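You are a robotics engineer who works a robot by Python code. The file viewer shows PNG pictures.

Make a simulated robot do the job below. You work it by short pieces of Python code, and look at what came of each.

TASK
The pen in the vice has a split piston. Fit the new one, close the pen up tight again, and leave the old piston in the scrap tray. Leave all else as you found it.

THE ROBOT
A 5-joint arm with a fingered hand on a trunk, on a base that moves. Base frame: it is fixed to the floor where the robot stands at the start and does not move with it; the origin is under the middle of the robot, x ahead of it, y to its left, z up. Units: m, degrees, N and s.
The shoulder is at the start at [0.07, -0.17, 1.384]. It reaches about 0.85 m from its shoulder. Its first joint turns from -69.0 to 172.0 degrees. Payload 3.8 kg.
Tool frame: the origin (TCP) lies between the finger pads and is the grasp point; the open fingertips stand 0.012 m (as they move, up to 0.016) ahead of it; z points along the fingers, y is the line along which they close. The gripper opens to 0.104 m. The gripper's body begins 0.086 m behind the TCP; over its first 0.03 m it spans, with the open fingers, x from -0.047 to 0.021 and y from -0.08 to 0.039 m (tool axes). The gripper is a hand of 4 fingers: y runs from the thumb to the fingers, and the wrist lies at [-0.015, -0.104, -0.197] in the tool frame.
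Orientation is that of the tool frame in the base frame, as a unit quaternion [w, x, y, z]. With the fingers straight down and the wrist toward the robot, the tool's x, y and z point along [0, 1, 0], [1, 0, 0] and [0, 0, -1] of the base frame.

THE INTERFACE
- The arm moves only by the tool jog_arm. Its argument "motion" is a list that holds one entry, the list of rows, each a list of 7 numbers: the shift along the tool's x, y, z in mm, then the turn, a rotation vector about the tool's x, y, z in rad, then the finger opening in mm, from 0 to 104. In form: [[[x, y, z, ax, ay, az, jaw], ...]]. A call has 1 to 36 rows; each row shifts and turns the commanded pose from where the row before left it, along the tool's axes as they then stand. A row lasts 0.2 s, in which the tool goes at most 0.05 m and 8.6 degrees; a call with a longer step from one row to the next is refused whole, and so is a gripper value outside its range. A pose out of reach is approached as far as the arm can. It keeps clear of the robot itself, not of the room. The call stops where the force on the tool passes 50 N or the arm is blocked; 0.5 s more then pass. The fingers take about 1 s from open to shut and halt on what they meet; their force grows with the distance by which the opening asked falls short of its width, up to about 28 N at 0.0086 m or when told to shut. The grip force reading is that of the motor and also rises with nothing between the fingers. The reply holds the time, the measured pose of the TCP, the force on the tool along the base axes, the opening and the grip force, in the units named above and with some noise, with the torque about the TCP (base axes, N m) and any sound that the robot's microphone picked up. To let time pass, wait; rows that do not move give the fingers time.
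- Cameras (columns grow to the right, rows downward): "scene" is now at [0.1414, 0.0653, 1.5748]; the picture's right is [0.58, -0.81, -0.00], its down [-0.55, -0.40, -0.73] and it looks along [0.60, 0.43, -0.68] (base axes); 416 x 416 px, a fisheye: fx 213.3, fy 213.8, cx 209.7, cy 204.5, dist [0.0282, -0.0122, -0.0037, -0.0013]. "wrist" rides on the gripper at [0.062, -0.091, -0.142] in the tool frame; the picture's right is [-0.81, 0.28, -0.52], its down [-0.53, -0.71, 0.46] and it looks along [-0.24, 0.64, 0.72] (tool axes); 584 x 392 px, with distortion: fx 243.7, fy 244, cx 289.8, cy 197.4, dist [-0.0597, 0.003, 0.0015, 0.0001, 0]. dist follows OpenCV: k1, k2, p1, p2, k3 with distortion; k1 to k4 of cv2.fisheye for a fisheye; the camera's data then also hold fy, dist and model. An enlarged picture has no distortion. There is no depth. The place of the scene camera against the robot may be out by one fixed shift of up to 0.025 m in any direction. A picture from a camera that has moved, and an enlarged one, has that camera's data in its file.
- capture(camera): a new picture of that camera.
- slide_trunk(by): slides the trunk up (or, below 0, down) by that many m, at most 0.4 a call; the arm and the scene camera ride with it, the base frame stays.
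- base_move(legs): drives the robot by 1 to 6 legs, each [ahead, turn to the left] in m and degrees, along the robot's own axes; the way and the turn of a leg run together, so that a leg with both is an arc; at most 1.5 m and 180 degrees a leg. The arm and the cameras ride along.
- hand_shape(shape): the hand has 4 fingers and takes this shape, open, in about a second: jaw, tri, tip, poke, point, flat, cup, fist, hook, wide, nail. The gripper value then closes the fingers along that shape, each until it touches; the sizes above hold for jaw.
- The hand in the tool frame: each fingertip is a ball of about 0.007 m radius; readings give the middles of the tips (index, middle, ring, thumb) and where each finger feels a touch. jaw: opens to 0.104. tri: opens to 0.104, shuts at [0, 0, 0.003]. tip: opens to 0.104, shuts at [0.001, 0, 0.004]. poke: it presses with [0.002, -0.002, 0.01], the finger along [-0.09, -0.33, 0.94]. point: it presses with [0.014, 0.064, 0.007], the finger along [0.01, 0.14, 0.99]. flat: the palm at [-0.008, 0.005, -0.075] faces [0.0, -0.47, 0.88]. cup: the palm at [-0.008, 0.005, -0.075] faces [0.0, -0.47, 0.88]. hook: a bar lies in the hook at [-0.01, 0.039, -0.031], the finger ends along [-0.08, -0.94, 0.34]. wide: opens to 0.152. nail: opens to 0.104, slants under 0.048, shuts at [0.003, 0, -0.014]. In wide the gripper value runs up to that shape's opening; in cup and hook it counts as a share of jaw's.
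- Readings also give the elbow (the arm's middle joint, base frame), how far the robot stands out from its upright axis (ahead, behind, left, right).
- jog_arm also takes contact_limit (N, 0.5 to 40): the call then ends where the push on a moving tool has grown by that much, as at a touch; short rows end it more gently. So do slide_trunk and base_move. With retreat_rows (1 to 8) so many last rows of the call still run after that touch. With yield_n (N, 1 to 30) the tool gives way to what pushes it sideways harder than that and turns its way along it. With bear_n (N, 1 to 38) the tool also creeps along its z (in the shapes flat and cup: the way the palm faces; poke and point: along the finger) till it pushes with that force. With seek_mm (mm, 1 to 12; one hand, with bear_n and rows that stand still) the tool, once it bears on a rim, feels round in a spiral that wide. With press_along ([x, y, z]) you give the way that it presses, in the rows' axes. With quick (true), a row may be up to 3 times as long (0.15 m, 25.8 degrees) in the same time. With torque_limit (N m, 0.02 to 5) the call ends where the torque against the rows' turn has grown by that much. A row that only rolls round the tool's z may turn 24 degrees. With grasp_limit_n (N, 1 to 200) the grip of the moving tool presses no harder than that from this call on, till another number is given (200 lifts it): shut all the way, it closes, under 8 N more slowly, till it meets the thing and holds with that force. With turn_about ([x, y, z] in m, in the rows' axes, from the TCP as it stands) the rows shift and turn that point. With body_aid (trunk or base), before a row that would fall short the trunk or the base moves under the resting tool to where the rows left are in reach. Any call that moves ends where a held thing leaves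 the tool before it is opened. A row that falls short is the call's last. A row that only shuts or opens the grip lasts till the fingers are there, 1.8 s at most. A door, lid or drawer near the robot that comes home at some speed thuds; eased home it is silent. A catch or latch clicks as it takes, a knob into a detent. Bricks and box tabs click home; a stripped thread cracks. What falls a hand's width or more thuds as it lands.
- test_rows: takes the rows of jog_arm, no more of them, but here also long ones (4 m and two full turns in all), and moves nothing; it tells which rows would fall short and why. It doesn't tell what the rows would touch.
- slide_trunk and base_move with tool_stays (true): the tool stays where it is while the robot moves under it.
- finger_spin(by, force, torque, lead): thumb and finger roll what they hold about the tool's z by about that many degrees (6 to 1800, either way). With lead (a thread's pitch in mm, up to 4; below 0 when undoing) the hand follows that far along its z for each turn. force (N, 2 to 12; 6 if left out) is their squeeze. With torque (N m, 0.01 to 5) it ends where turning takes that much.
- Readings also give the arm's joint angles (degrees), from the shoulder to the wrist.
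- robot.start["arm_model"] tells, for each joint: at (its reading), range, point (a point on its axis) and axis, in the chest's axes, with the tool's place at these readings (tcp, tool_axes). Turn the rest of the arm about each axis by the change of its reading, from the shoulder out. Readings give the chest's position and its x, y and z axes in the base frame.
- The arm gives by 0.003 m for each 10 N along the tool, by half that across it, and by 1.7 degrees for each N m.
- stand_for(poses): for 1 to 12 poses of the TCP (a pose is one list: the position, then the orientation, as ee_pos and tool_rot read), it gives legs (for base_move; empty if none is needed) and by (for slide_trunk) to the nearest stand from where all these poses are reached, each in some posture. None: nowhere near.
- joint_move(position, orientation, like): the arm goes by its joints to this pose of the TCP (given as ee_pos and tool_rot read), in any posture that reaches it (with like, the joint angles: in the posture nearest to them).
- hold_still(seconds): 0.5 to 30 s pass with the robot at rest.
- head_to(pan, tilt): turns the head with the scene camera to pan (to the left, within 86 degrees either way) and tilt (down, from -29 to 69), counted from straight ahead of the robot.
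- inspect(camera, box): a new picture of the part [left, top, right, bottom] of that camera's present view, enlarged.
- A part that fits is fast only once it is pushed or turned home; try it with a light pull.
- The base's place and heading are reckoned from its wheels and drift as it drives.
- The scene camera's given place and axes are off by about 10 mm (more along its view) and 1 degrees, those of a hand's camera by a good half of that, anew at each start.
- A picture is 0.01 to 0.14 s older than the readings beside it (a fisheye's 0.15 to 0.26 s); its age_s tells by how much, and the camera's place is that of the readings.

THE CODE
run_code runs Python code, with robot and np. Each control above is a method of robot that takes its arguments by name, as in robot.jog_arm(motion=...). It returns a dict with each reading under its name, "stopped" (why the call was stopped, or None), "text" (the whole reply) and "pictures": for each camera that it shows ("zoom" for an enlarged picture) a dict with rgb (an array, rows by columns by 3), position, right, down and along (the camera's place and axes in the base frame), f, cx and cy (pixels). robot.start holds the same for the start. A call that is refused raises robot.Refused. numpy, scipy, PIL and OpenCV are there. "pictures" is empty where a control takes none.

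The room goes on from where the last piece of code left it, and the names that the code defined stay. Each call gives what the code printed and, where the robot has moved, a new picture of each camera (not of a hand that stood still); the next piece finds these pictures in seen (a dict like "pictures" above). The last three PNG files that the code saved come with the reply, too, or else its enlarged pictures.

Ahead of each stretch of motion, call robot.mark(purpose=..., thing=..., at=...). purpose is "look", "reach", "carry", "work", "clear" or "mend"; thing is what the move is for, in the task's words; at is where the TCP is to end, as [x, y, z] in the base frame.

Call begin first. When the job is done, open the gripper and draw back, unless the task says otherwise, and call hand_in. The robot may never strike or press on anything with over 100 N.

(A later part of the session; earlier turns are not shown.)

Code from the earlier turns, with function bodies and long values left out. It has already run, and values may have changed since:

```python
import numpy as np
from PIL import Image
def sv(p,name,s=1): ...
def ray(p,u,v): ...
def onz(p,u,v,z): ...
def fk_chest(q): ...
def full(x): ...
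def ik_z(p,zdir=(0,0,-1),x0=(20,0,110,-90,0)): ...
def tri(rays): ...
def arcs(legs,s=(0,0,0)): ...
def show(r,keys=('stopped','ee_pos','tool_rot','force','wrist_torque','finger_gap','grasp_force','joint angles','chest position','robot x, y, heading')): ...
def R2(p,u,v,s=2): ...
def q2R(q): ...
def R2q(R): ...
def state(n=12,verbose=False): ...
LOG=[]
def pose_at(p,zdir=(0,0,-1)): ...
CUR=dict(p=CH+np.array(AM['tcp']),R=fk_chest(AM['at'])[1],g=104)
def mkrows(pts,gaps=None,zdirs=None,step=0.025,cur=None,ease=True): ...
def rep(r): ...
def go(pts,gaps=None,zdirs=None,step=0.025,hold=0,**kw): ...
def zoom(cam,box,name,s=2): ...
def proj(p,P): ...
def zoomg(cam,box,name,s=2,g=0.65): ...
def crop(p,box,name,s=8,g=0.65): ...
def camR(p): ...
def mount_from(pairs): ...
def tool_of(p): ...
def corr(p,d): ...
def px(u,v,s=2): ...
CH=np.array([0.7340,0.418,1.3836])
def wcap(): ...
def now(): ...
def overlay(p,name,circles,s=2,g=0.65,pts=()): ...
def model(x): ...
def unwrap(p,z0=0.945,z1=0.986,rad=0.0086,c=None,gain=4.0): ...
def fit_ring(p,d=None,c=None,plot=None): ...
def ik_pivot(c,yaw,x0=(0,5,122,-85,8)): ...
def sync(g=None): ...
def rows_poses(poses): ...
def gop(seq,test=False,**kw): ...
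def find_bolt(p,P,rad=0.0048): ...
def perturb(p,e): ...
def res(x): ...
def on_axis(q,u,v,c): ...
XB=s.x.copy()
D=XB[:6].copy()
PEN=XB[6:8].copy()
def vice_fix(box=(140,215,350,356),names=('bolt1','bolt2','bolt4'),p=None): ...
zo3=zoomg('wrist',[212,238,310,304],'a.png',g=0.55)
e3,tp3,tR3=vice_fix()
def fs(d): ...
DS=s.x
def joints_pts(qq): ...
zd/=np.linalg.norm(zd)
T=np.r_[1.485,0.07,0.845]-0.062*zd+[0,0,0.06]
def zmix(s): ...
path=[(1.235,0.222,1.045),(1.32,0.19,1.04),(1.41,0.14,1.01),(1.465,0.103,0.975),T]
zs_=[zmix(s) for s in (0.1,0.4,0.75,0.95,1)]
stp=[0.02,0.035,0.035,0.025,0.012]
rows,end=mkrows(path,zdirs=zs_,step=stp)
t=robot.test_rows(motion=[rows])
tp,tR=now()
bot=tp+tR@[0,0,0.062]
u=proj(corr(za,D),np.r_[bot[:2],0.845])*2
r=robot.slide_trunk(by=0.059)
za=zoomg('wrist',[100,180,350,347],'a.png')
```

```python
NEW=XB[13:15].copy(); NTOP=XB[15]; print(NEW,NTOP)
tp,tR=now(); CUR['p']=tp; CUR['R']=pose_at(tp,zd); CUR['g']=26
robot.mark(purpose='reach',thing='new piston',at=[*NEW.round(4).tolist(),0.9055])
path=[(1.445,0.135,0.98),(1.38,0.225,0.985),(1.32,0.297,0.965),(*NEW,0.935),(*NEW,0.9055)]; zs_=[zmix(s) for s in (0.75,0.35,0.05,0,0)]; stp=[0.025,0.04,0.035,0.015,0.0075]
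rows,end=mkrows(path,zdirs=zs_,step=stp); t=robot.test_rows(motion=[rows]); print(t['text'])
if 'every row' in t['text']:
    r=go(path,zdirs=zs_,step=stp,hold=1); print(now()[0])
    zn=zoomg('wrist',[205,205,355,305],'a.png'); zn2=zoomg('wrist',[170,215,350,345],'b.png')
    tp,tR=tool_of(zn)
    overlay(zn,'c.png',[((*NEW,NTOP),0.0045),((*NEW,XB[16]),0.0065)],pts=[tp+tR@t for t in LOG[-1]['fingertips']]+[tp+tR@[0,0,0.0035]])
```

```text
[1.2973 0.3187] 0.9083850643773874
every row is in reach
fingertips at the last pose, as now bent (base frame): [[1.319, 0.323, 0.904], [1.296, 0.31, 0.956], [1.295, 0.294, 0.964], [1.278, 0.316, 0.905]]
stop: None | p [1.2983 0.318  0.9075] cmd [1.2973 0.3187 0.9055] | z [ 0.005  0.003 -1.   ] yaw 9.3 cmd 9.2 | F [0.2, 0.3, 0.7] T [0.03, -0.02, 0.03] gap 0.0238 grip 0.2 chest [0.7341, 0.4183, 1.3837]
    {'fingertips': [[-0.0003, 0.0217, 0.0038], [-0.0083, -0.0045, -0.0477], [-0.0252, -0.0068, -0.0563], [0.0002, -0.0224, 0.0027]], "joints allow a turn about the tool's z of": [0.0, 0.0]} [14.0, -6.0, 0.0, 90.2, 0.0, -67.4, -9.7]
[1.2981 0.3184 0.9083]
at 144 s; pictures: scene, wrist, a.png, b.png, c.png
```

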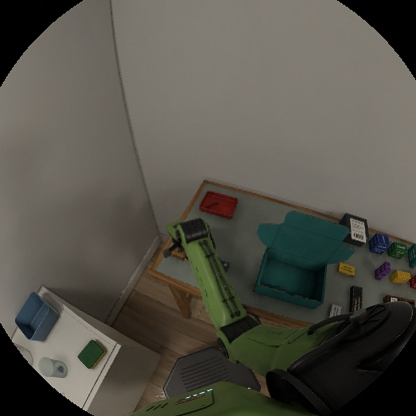

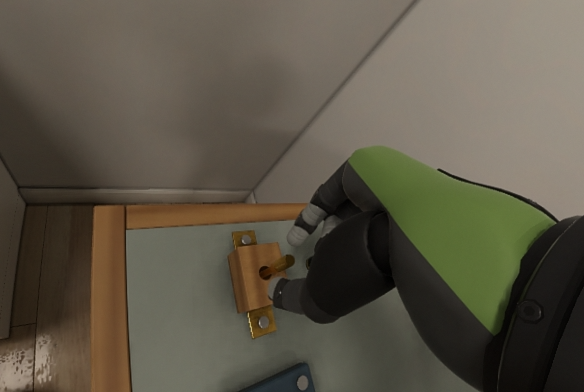

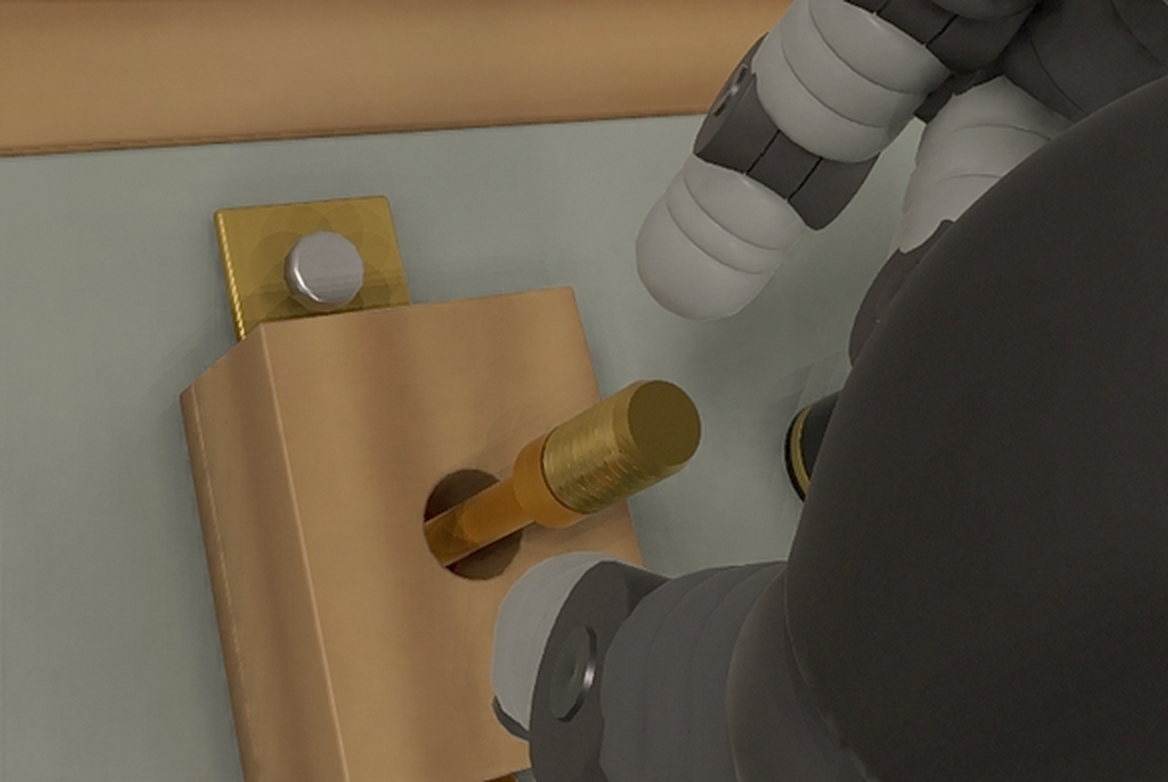

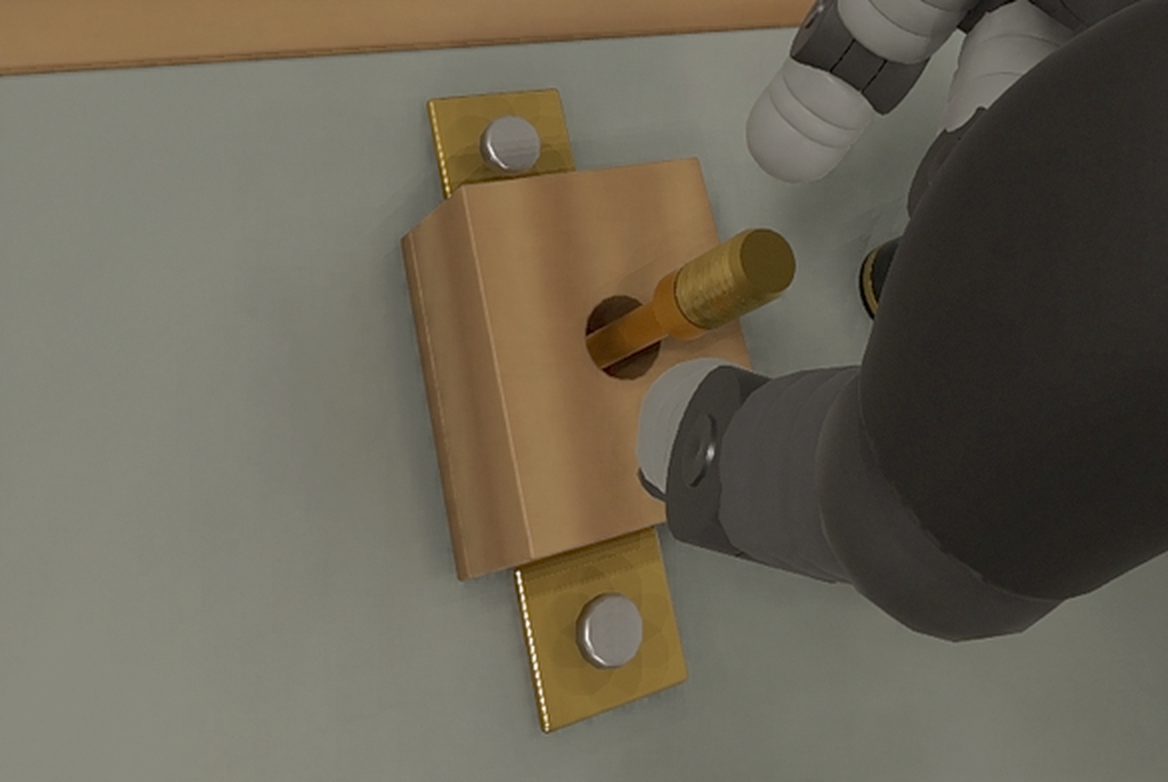

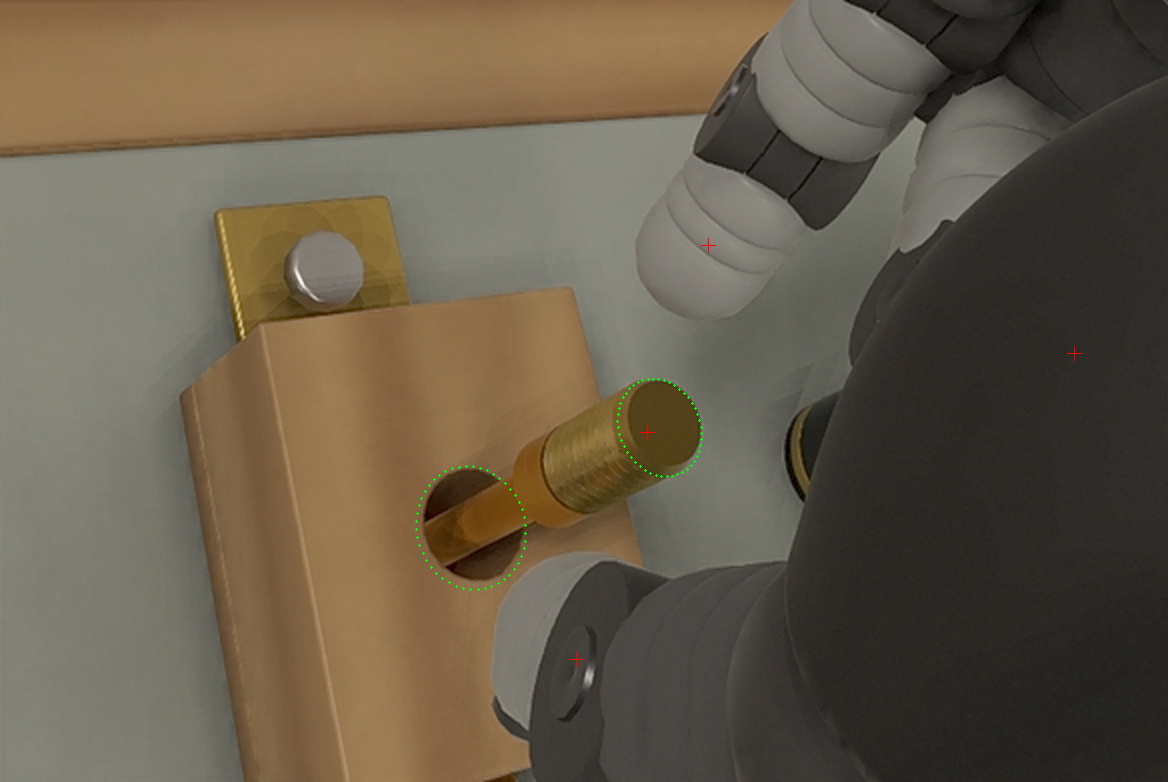

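```python
tp,tR=now(); CUR['p']=tp.copy(); CUR['R']=pose_at(tp)
p=np.r_[NEW+[0.0005,-0.0004],0.9050]
rows,end=mkrows([p],[17]); rows+=[[0,0,0,0,0,0,0]]*4
r=robot.jog_arm(motion=[rows],grasp_limit_n=12); CUR.update(end); CUR['g']=0; rep(r)
zn3=zoomg('wrist',[205,205,355,305],'a.png'); print(now()[0])
robot.mark(purpose='carry',thing='new piston',at=[*PEN.round(4).tolist(),1.03])
r=go([p+[0,0,0.008],p+[0,0,0.04]],step=[0.004,0.008],contact_limit=6)
zn4=zoomg('wrist',[212,238,310,304],'b.png',g=0.55)
```

```text
stop: None | p [1.298  0.3179 0.9046] cmd [1.2978 0.3183 0.905 ] | z [ 0.006  0.    -1.   ] yaw 8.9 cmd 9.1 | F [0.6, -0.1, -0.3] T [0.0, 0.01, -0.02] gap 0.0035 grip 5.8 chest [0.7339, 0.4185, 1.3837]
    {'mean force': [0.25, 0.26, -0.13], 'fingertips': [[0.0014, 0.0089, 0.005], [-0.0087, -0.0044, -0.0567], [-0.0245, -0.0063, -0.0645], [0.0013, -0.0111, 0.0019]], 'touch': [[0.0, 0.0038, 0.0038], None, None, [0.001, -0.0044, 0.003]], "joints allow a turn about the tool's z of": [0.0, 0.0]} [13.9, -5.9, 0.0, 89.6, 0.0, -66.6, -9.3]
[1.2974 0.3189 0.9041]
stop: None | p [1.2974 0.3188 0.9443] cmd [1.2978 0.3183 0.945 ] | z [ 0.005  0.006 -1.   ] yaw 9.4 cmd 9.8 | F [0.0, -0.3, -0.2] T [0.02, -0.02, 0.02] gap 0.0037 grip 9.4 chest [0.734, 0.4184, 1.3837]
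    {'fingertips': [[0.0009, 0.0081, 0.0035], [-0.0081, -0.0018, -0.0595], [-0.0253, -0.0043, -0.0653], [0.0012, -0.01, 0.0027]], 'touch': [[0.0004, 0.0037, 0.004], None, None, [0.0, -0.0051, 0.0029]], "joints allow a turn about the tool's z of": [0.0, 0.0]} [15.1, -6.3, 0.0, 96.0, 0.0, -74.2, -9.7]
at 148 s; pictures: scene, wrist, a.png, b.png
```

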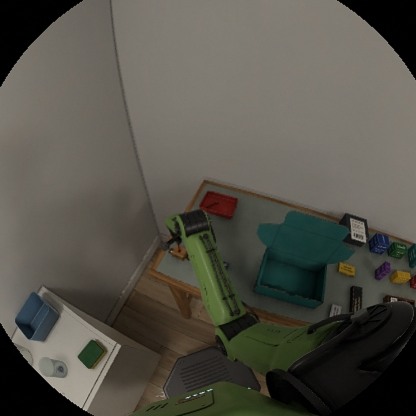

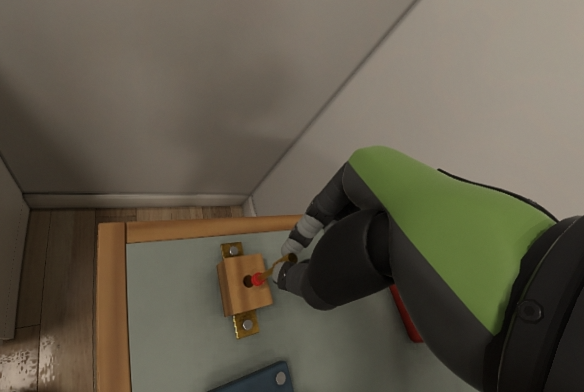

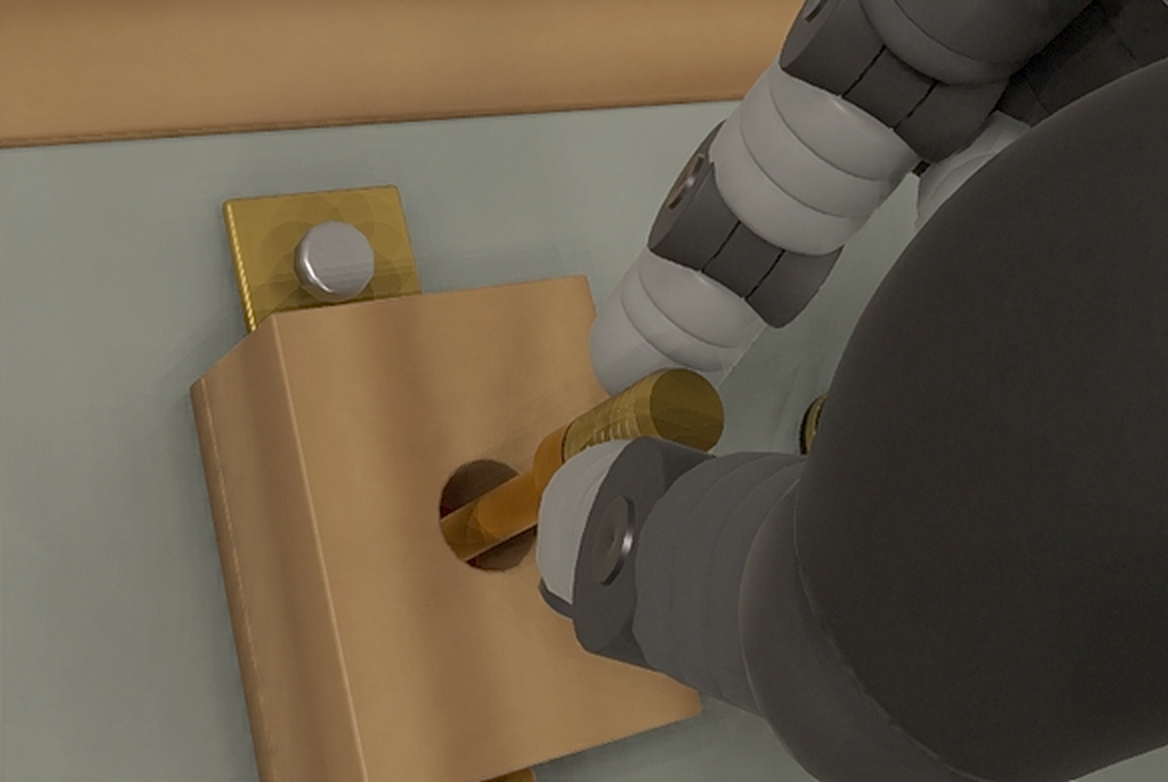

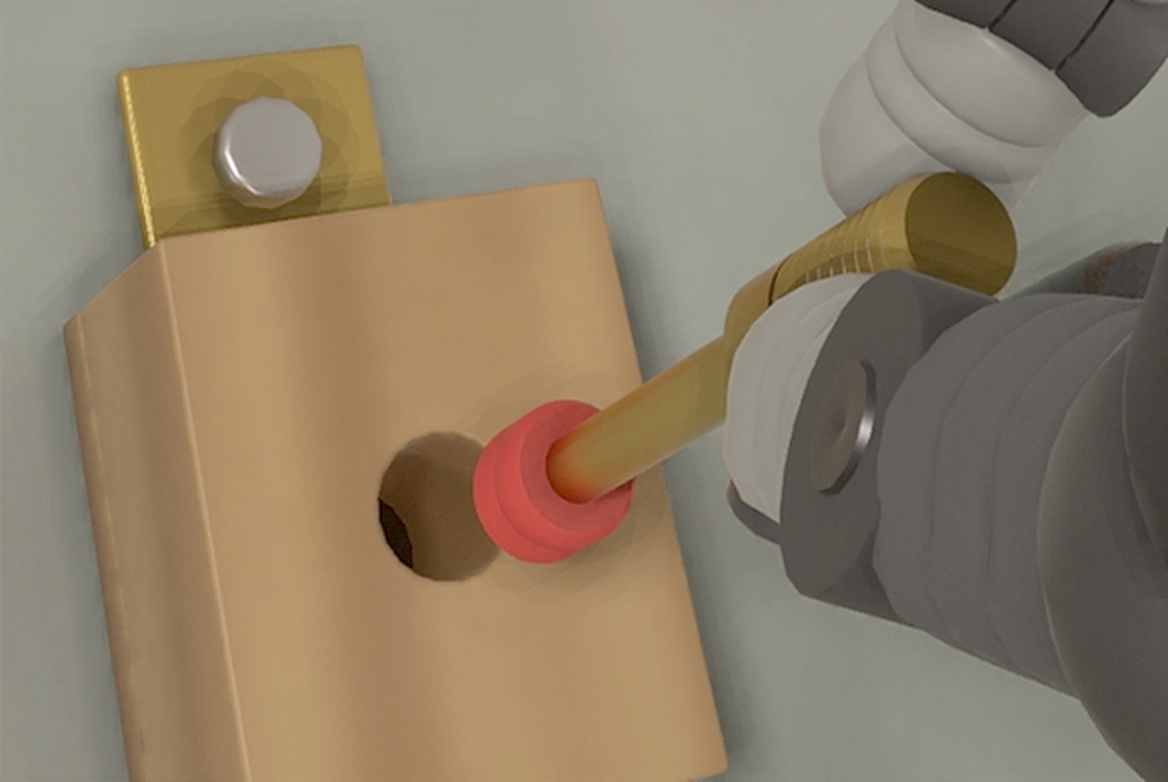

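```python
path=[(1.29,0.312,0.985),(1.26,0.286,1.025),(1.22,0.251,1.042),(*(PEN+[0,-0.0005]),1.039),(*(PEN+[0,-0.0005]),1.029)]; stp=[0.025,0.03,0.03,0.015,0.005]
rows,end=mkrows(path,step=stp); t=robot.test_rows(motion=[rows]); print(t['text'])
if 'every row' in t['text']:
    r=go(path,step=stp,hold=1)
    zi1=zoomg('wrist',[212,238,310,304],'a.png',g=0.55); e,tp,tR=vice_fix()
    zi1s=zoomg('scene',[196,236,231,271],'b.png')
```

```text
every row is in reach
fingertips at the last pose, as now bent (base frame): [[1.206, 0.233, 1.024], [1.195, 0.224, 1.087], [1.19, 0.208, 1.093], [1.188, 0.235, 1.025]]
stop: None | p [1.1981 0.2305 1.0281] cmd [1.1984 0.2315 1.029 ] | z [ 0.005  0.004 -1.   ] yaw -8.1 cmd -7.8 | F [1.4, 0.5, 0.6] T [0.0, 0.0, -0.01] gap 0.0038 grip 11.6 chest [0.7337, 0.4182, 1.3837]
    {'fingertips': [[0.0009, 0.0081, 0.0035], [-0.0081, -0.0018, -0.0595], [-0.0253, -0.0043, -0.0653], [-0.0006, -0.0104, 0.0031]], 'touch': [[0.0009, 0.0035, 0.004], None, None, [0.0002, -0.0058, 0.0031]], "joints allow a turn about the tool's z of": [0.0, 0.0]} [5.6, 5.5, 0.0, 128.2, 0.0, -97.0, 9.5]
bolts ['bolt1', 'bolt2', 'bolt4'] e [ 0.0001 -0.0003 -0.0008  0.0001  0.     -0.0001] res [ 0.3  0.1 -0.3  0.   0.1 -0.1] tool [1.1984 0.231  1.0278] read [1.1983 0.231  1.0279]
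at 151 s; pictures: scene, wrist, a.png, b.png
```

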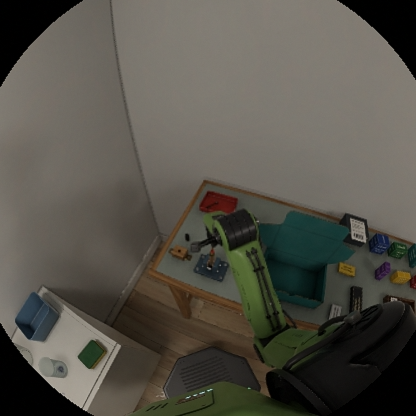

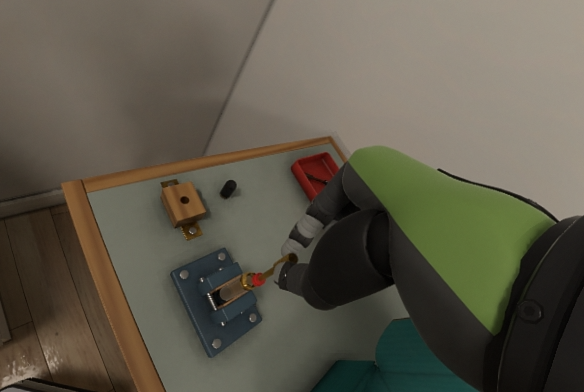

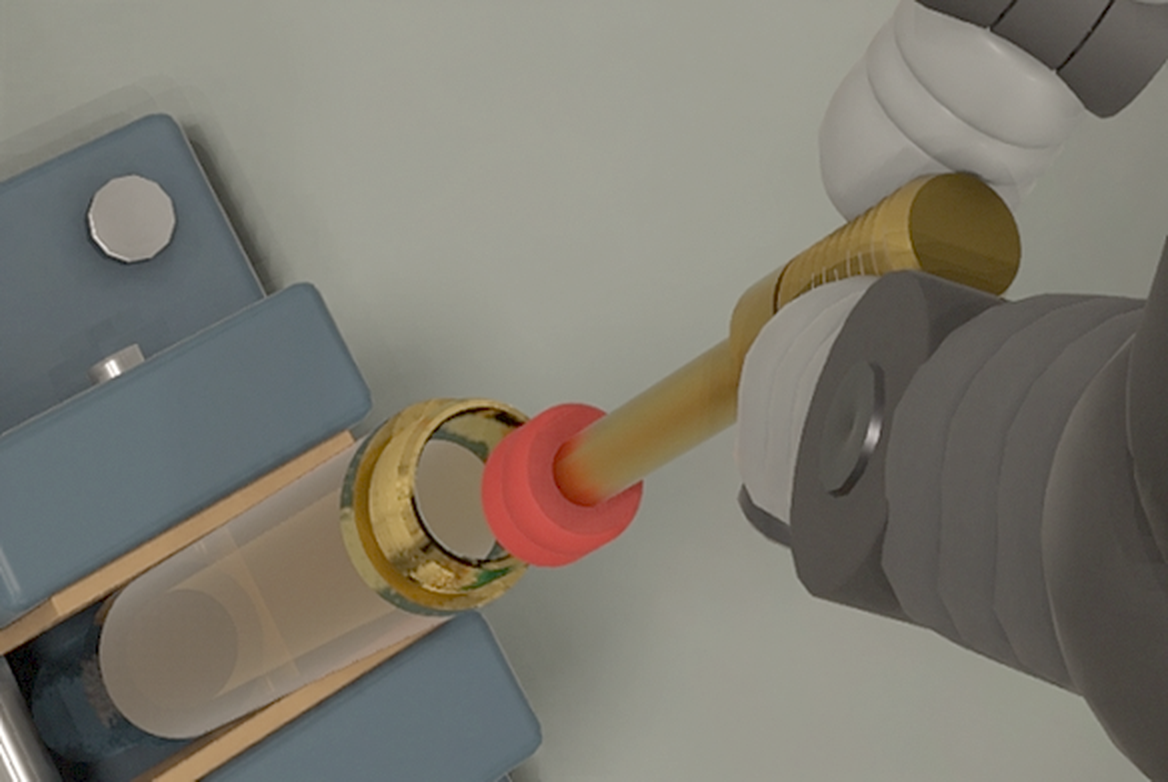

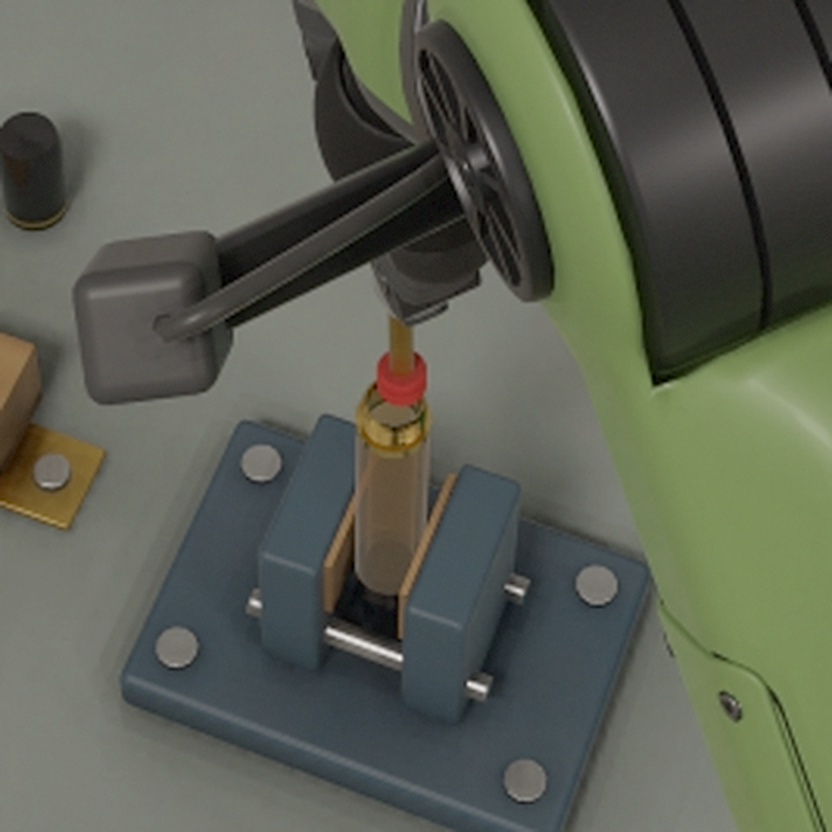

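```python
q=corr(perturb(zi1,e),D)
print('top',on_axis(q,965,234,tp[:2]), 'mouth',on_axis(q,479,487,PEN))
for z in (0.973,0.9745,0.976): print(z,onz(q,*px(583,470),z)[:2]-PEN, onz(corr(zi1s,DS),*px(402,371),z)[:2]-onz(corr(zi1s,DS),*px(394,409),0.9605)[:2])
H=onz(q,*px(583,470),0.9745)
overlay(perturb(zi1,e),'a.png',[((*PEN,0.9605),0.006),((*PEN,0.9605),0.0072),(H,0.0055),(H-[0,0,0.008],0.0055)],g=0.55)
# the same measure on the old piston as it had just left the bore
q3=corr(perturb(zo3,e3),D); print('old',onz(q3,*px(570,468),0.9787)[:2]-PEN)
```

```text
top (array([1.1984, 0.231 , 1.0319]), np.float64(1.894327958909946e-05)) mouth (array([1.1984, 0.232 , 0.9598]), np.float64(9.581410643153686e-05))
0.973 [-0.0006 -0.0032] [ 0.0012 -0.0022]
0.9745 [-0.0012 -0.0026] [ 0.0004 -0.0018]
0.976 [-0.0017 -0.002 ] [-0.0003 -0.0015]
old [-0.     -0.0024]
at 151 s; pictures: a.png
```

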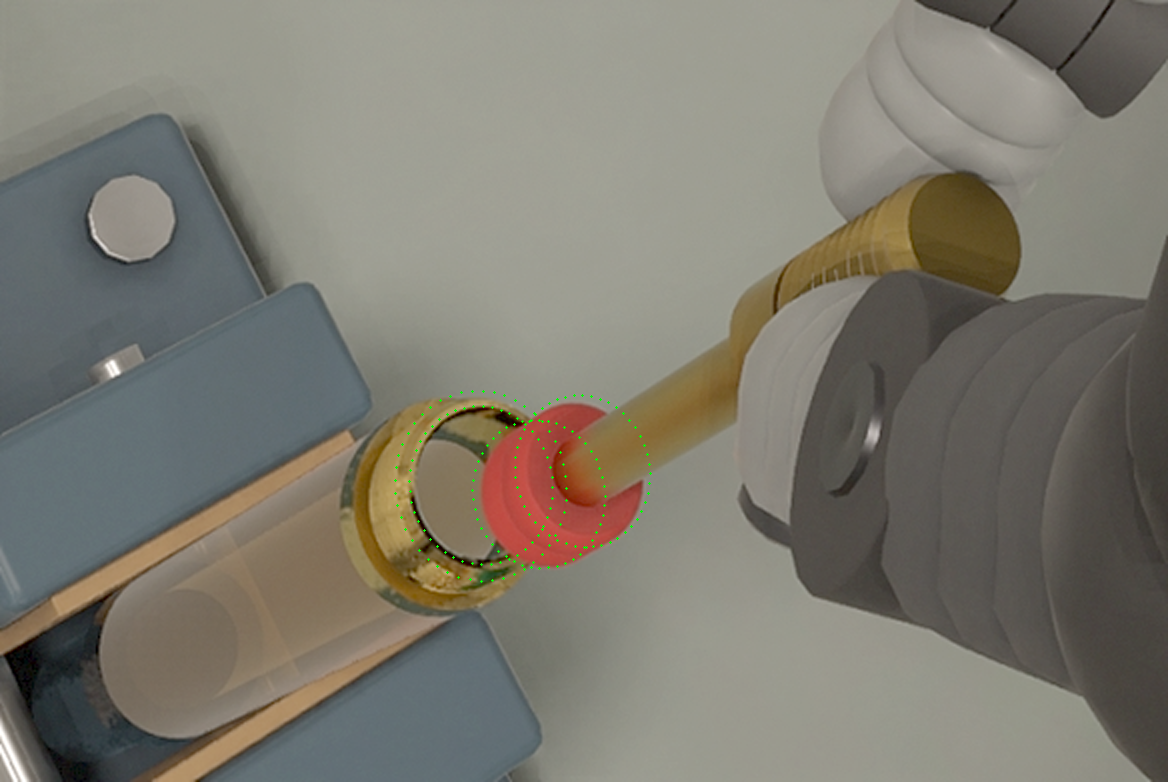

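```python
robot.mark(purpose='work',thing='new piston',at=[1.199,0.233,0.976])
p=CUR['p']+[0.0006,0.0024,-0.0035]
r=go([p],hold=1,contact_limit=2)
zi2=zoomg('wrist',[212,238,310,304],'a.png',g=0.55); e,tp,tR=vice_fix()
zi2s=zoomg('scene',[196,236,231,271],'b.png')
```

```text
stop: None | p [1.1983 0.2355 1.024 ] cmd [1.199  0.2339 1.0255] | z [ 0.005  0.004 -1.   ] yaw -7.4 cmd -7.1 | F [0.4, 0.5, -0.5] T [0.0, 0.0, -0.02] gap 0.0038 grip 11.8 chest [0.7339, 0.4185, 1.3837]
    {'fingertips': [[0.0009, 0.0081, 0.0035], [-0.0081, -0.0018, -0.0595], [-0.0253, -0.0043, -0.0653], [-0.0006, -0.0104, 0.0031]], 'touch': [[0.0014, 0.0038, 0.0035], None, None, [0.0004, -0.0051, 0.0027]], "joints allow a turn about the tool's z of": [0.0, 0.0]} [5.3, 5.0, 0.0, 127.7, 0.0, -96.1, 8.6]
bolts ['bolt1', 'bolt2', 'bolt4'] e [-0.      0.0007 -0.0015 -0.0008 -0.0002 -0.0001] res [ 0.2 -0.1 -0.4  0.1  0.2  0.1] tool [1.1988 0.2343 1.0242] read [1.1997 0.2345 1.0243]
at 151 s; pictures: scene, wrist, a.png, b.png
```

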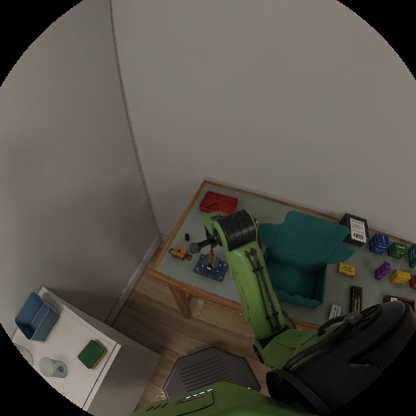

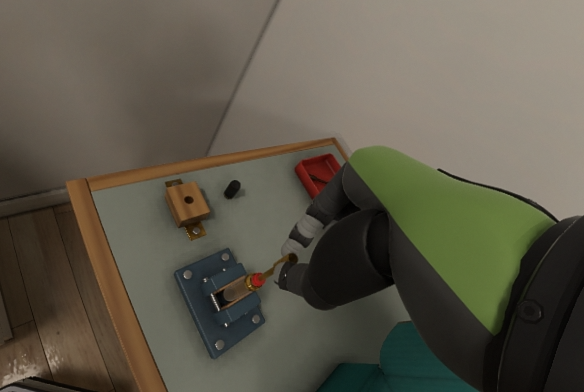

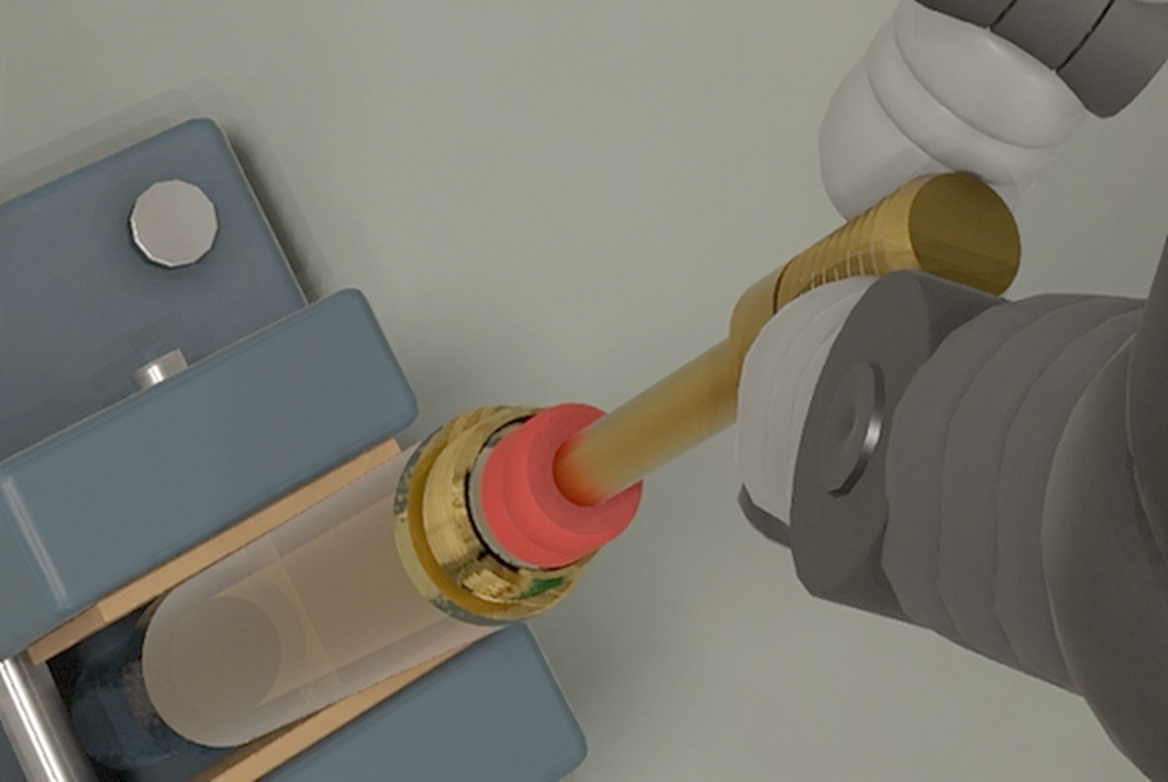

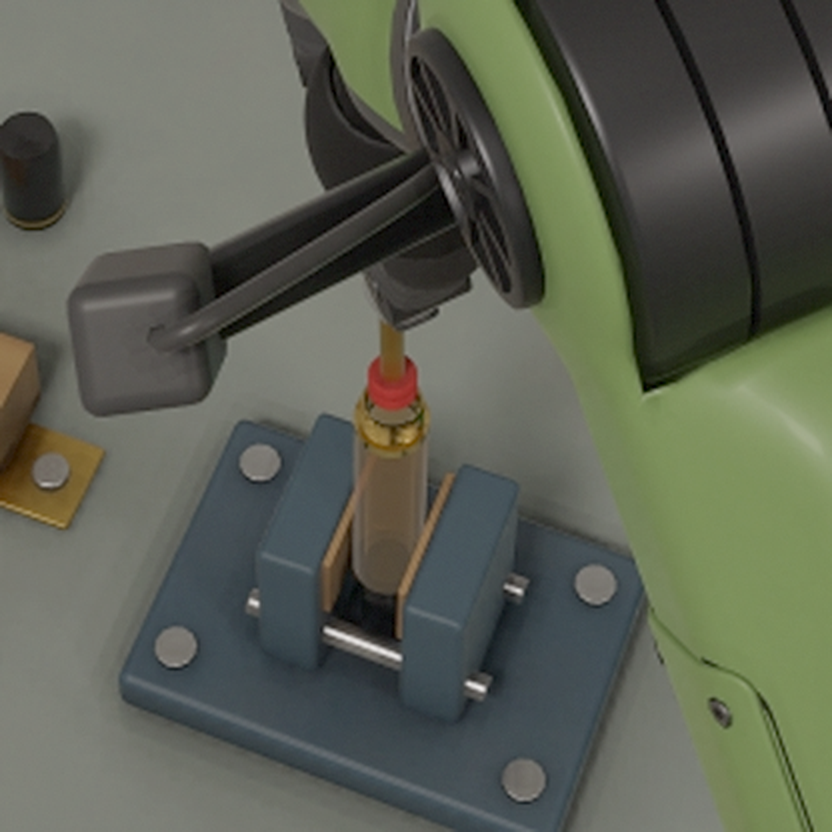

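```python
p=CUR['p'].copy()
r=go([p+[0,-0.0003,-0.008],p+[-0.0003,-0.0016,-0.038],p+[-0.0003,-0.0018,-0.049]],step=[0.002,0.006,0.002],contact_limit=3)
zi3=zoomg('wrist',[205,205,355,305],'a.png'); e,tp,tR=vice_fix()
```

```text
stop: stopped in row 7: the force on the tool changed by as much as was asked; the commanded pose now lies on the row's line, as far along as the tool got | p [1.1988 0.2343 1.0176] cmd [1.1988 0.2343 1.0176] | z [ 0.005  0.004 -1.   ] yaw -7.4 cmd -7.4 | F [-0.1, -0.3, 0.4] T [-0.01, 0.03, 0.01] gap 0.0038 grip 12.4 chest [0.7339, 0.4184, 1.3837]
    {'fingertips': [[0.0009, 0.0081, 0.0035], [-0.0081, -0.0018, -0.0595], [-0.0253, -0.0043, -0.0653], [-0.0006, -0.0104, 0.0031]], 'touch': [[0.0012, 0.0037, 0.0043], None, None, [-0.0001, -0.0051, 0.0025]], "joints allow a turn about the tool's z of": [0.0, 0.0], 'stopped in row 7': "the force on the tool changed by as much as was asked; the commanded pose now lies on the row's line, as far along as the tool got"} [4.6, 5.0, 0.0, 126.9, 0.0, -94.6, 8.7]
bolts ['bolt1', 'bolt2', 'bolt4'] e [-0.0011  0.0004  0.     -0.0003 -0.0009 -0.0003] res [ 0.1  0.3 -0.  -0.1  0.  -0. ] tool [1.1996 0.2337 1.0174] read [1.2    0.2348 1.0177]
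at 153 s; pictures: scene, wrist, a.png
```

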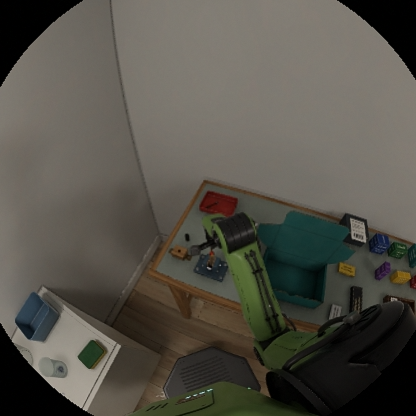

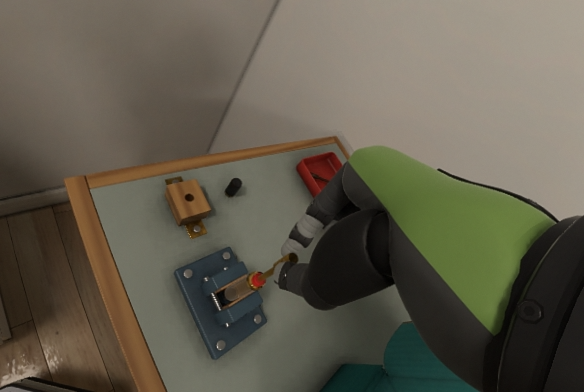

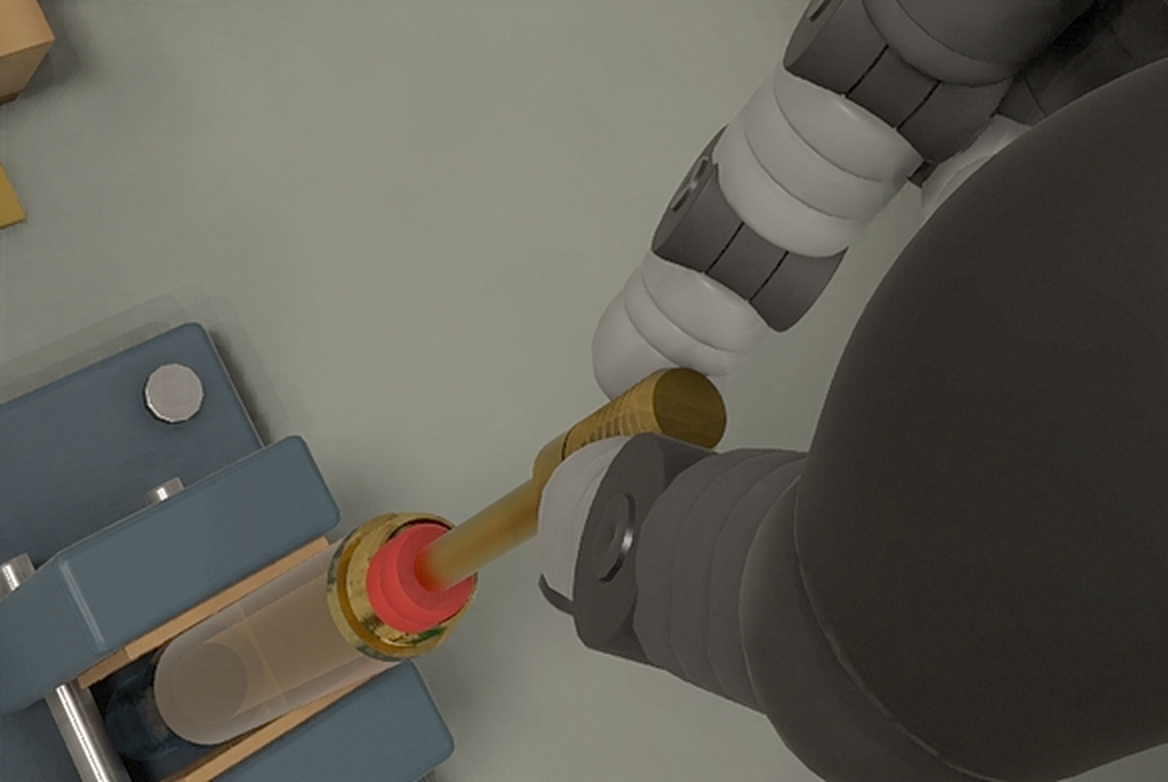

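```python
zi4=zoomg('wrist',[212,238,310,304],'a.png',g=0.55)
zi4s=zoomg('scene',[196,236,231,271],'b.png')
im=Image.open('a.png').crop((380,340,740,660)).resize((1080,960),Image.LANCZOS); im.save('c.png')
```

```text
at 153 s; pictures: a.png, b.png, c.png
```

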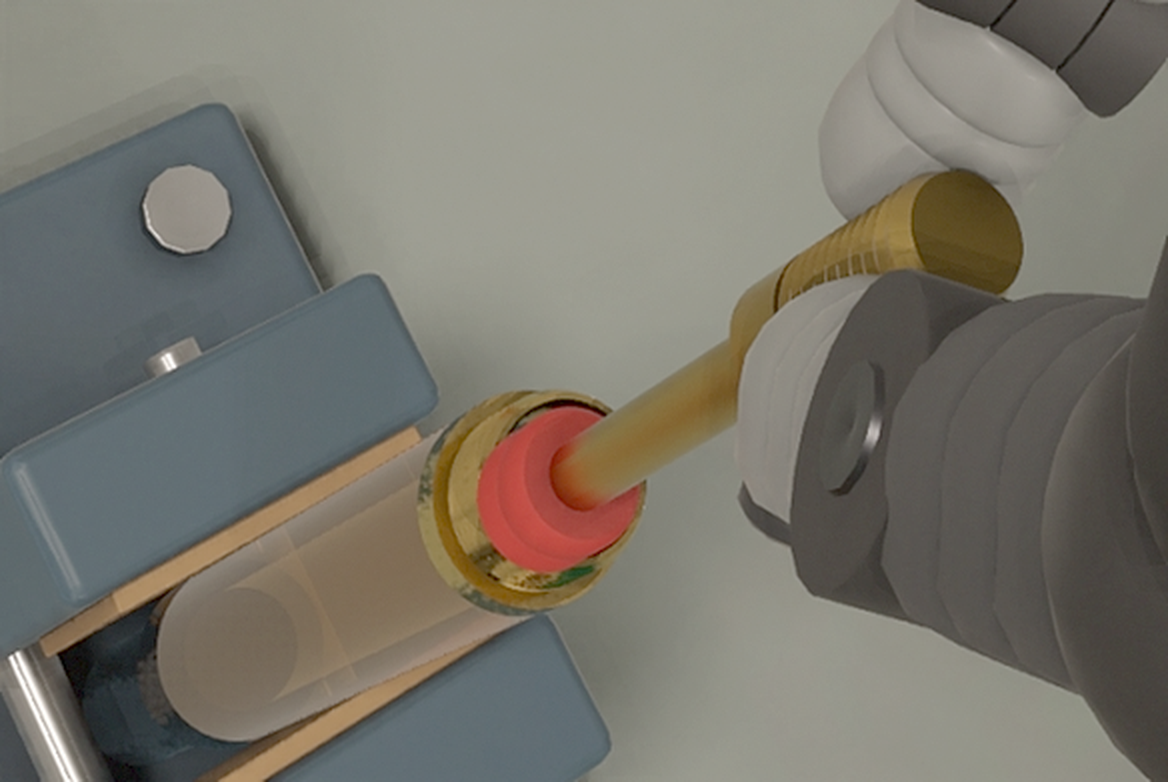

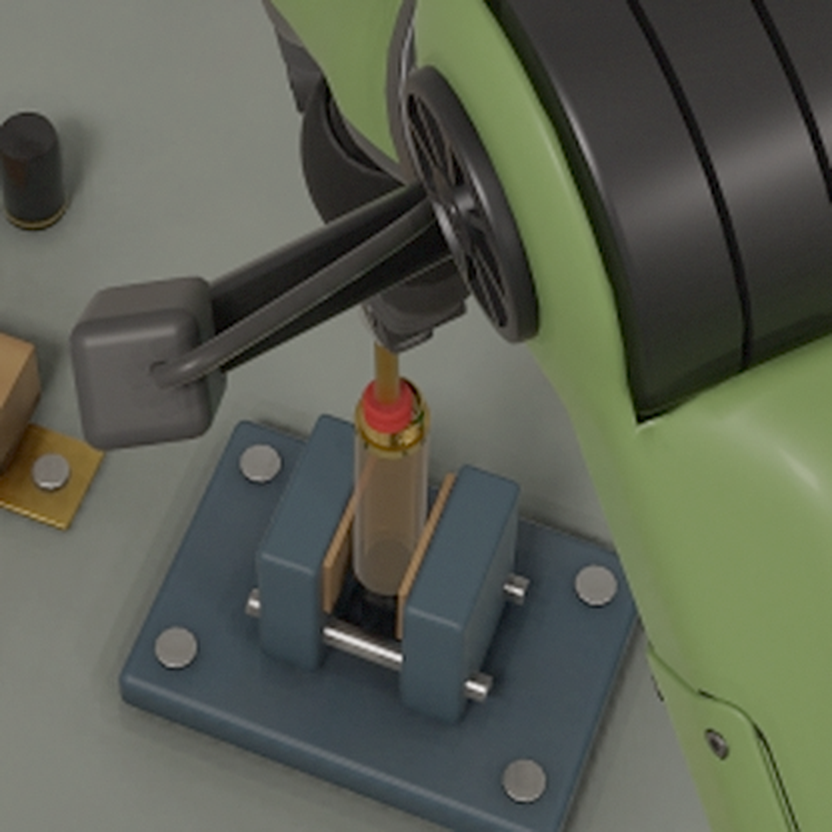

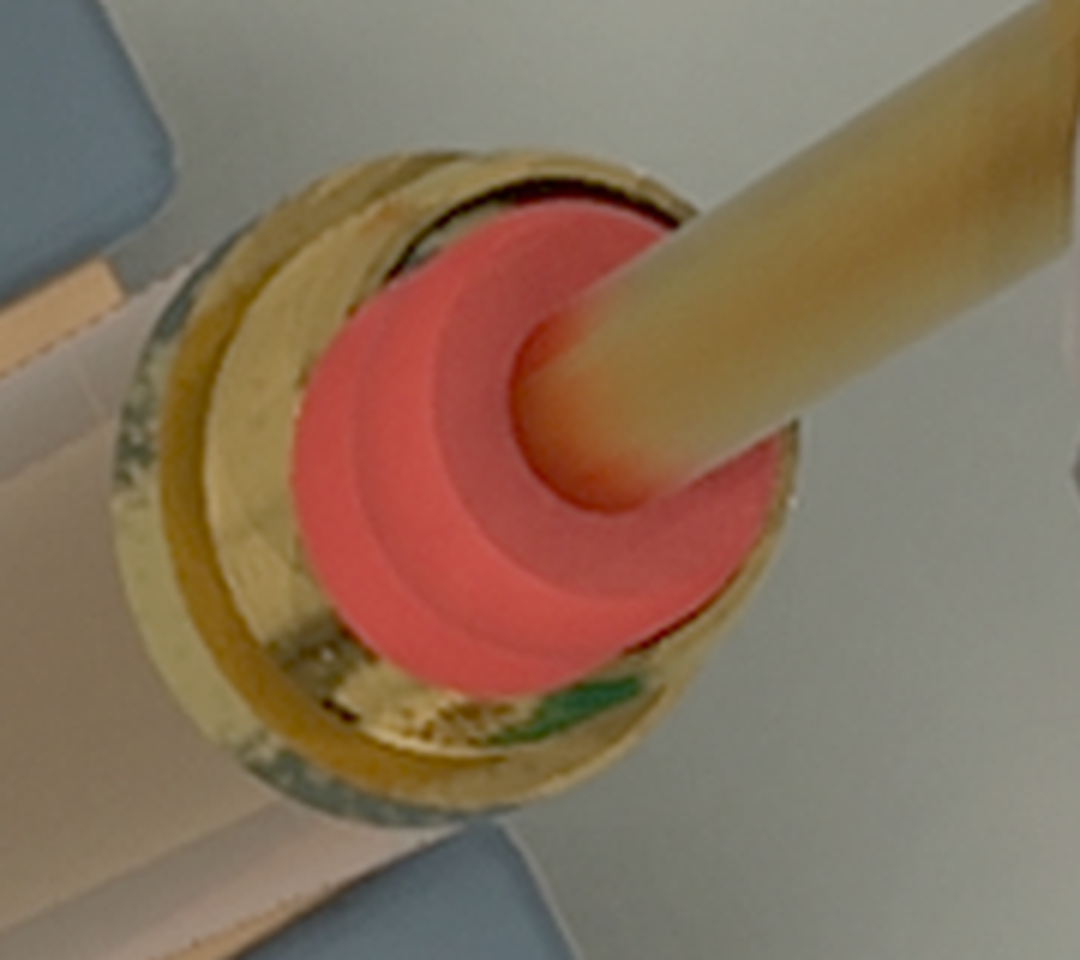

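```python
q=corr(perturb(zi4,e),D)
M=onz(q,*px(561,482),0.9603); Hb=onz(q,*px(537,507),0.9608); print(M[:2]-PEN,Hb[:2]-PEN)
dxy=PEN-Hb[:2]; print(dxy)
CUR['p']=tp.copy(); CUR['R']=pose_at(tp)
p=tp+np.r_[dxy*0.9,0.0008]
r=go([p],step=0.0015,hold=1)
zi5=zoomg('wrist',[212,238,310,304],'a.png',g=0.55); e,tp,tR=vice_fix()
im=Image.open('a.png').crop((380,340,740,660)).resize((1080,960),Image.LANCZOS); im.save('c.png')
```

```text
[-0.0002  0.0002] [-0.0027  0.0017]
[ 0.0027 -0.0017]
stop: None | p [1.2013 0.2338 1.0178] cmd [1.202  0.2322 1.0182] | z [ 0.003  0.003 -1.   ] yaw -7.4 cmd -7.4 | F [0.1, -0.5, -0.4] T [-0.01, 0.04, 0.0] gap 0.0038 grip 12.3 chest [0.7337, 0.4184, 1.3837]
    {'fingertips': [[0.0009, 0.0081, 0.0035], [-0.0081, -0.0018, -0.0595], [-0.0253, -0.0043, -0.0653], [-0.0006, -0.0104, 0.0031]], 'touch': [[0.0008, 0.0029, 0.0034], None, None, [0.0002, -0.0048, 0.0027]], "joints allow a turn about the tool's z of": [0.0, 0.0]} [4.9, 5.1, 0.0, 126.5, 0.0, -94.5, 8.7]
bolts ['bolt1', 'bolt2', 'bolt4'] e [-0.0002  0.0004  0.0002 -0.0006 -0.0002  0.0006] res [-0.1  0.1  0.1  0.2  0.  -0.3] tool [1.2009 0.2333 1.017 ] read [1.2015 0.2335 1.0164]
at 154 s; pictures: scene, wrist, a.png, c.png
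```

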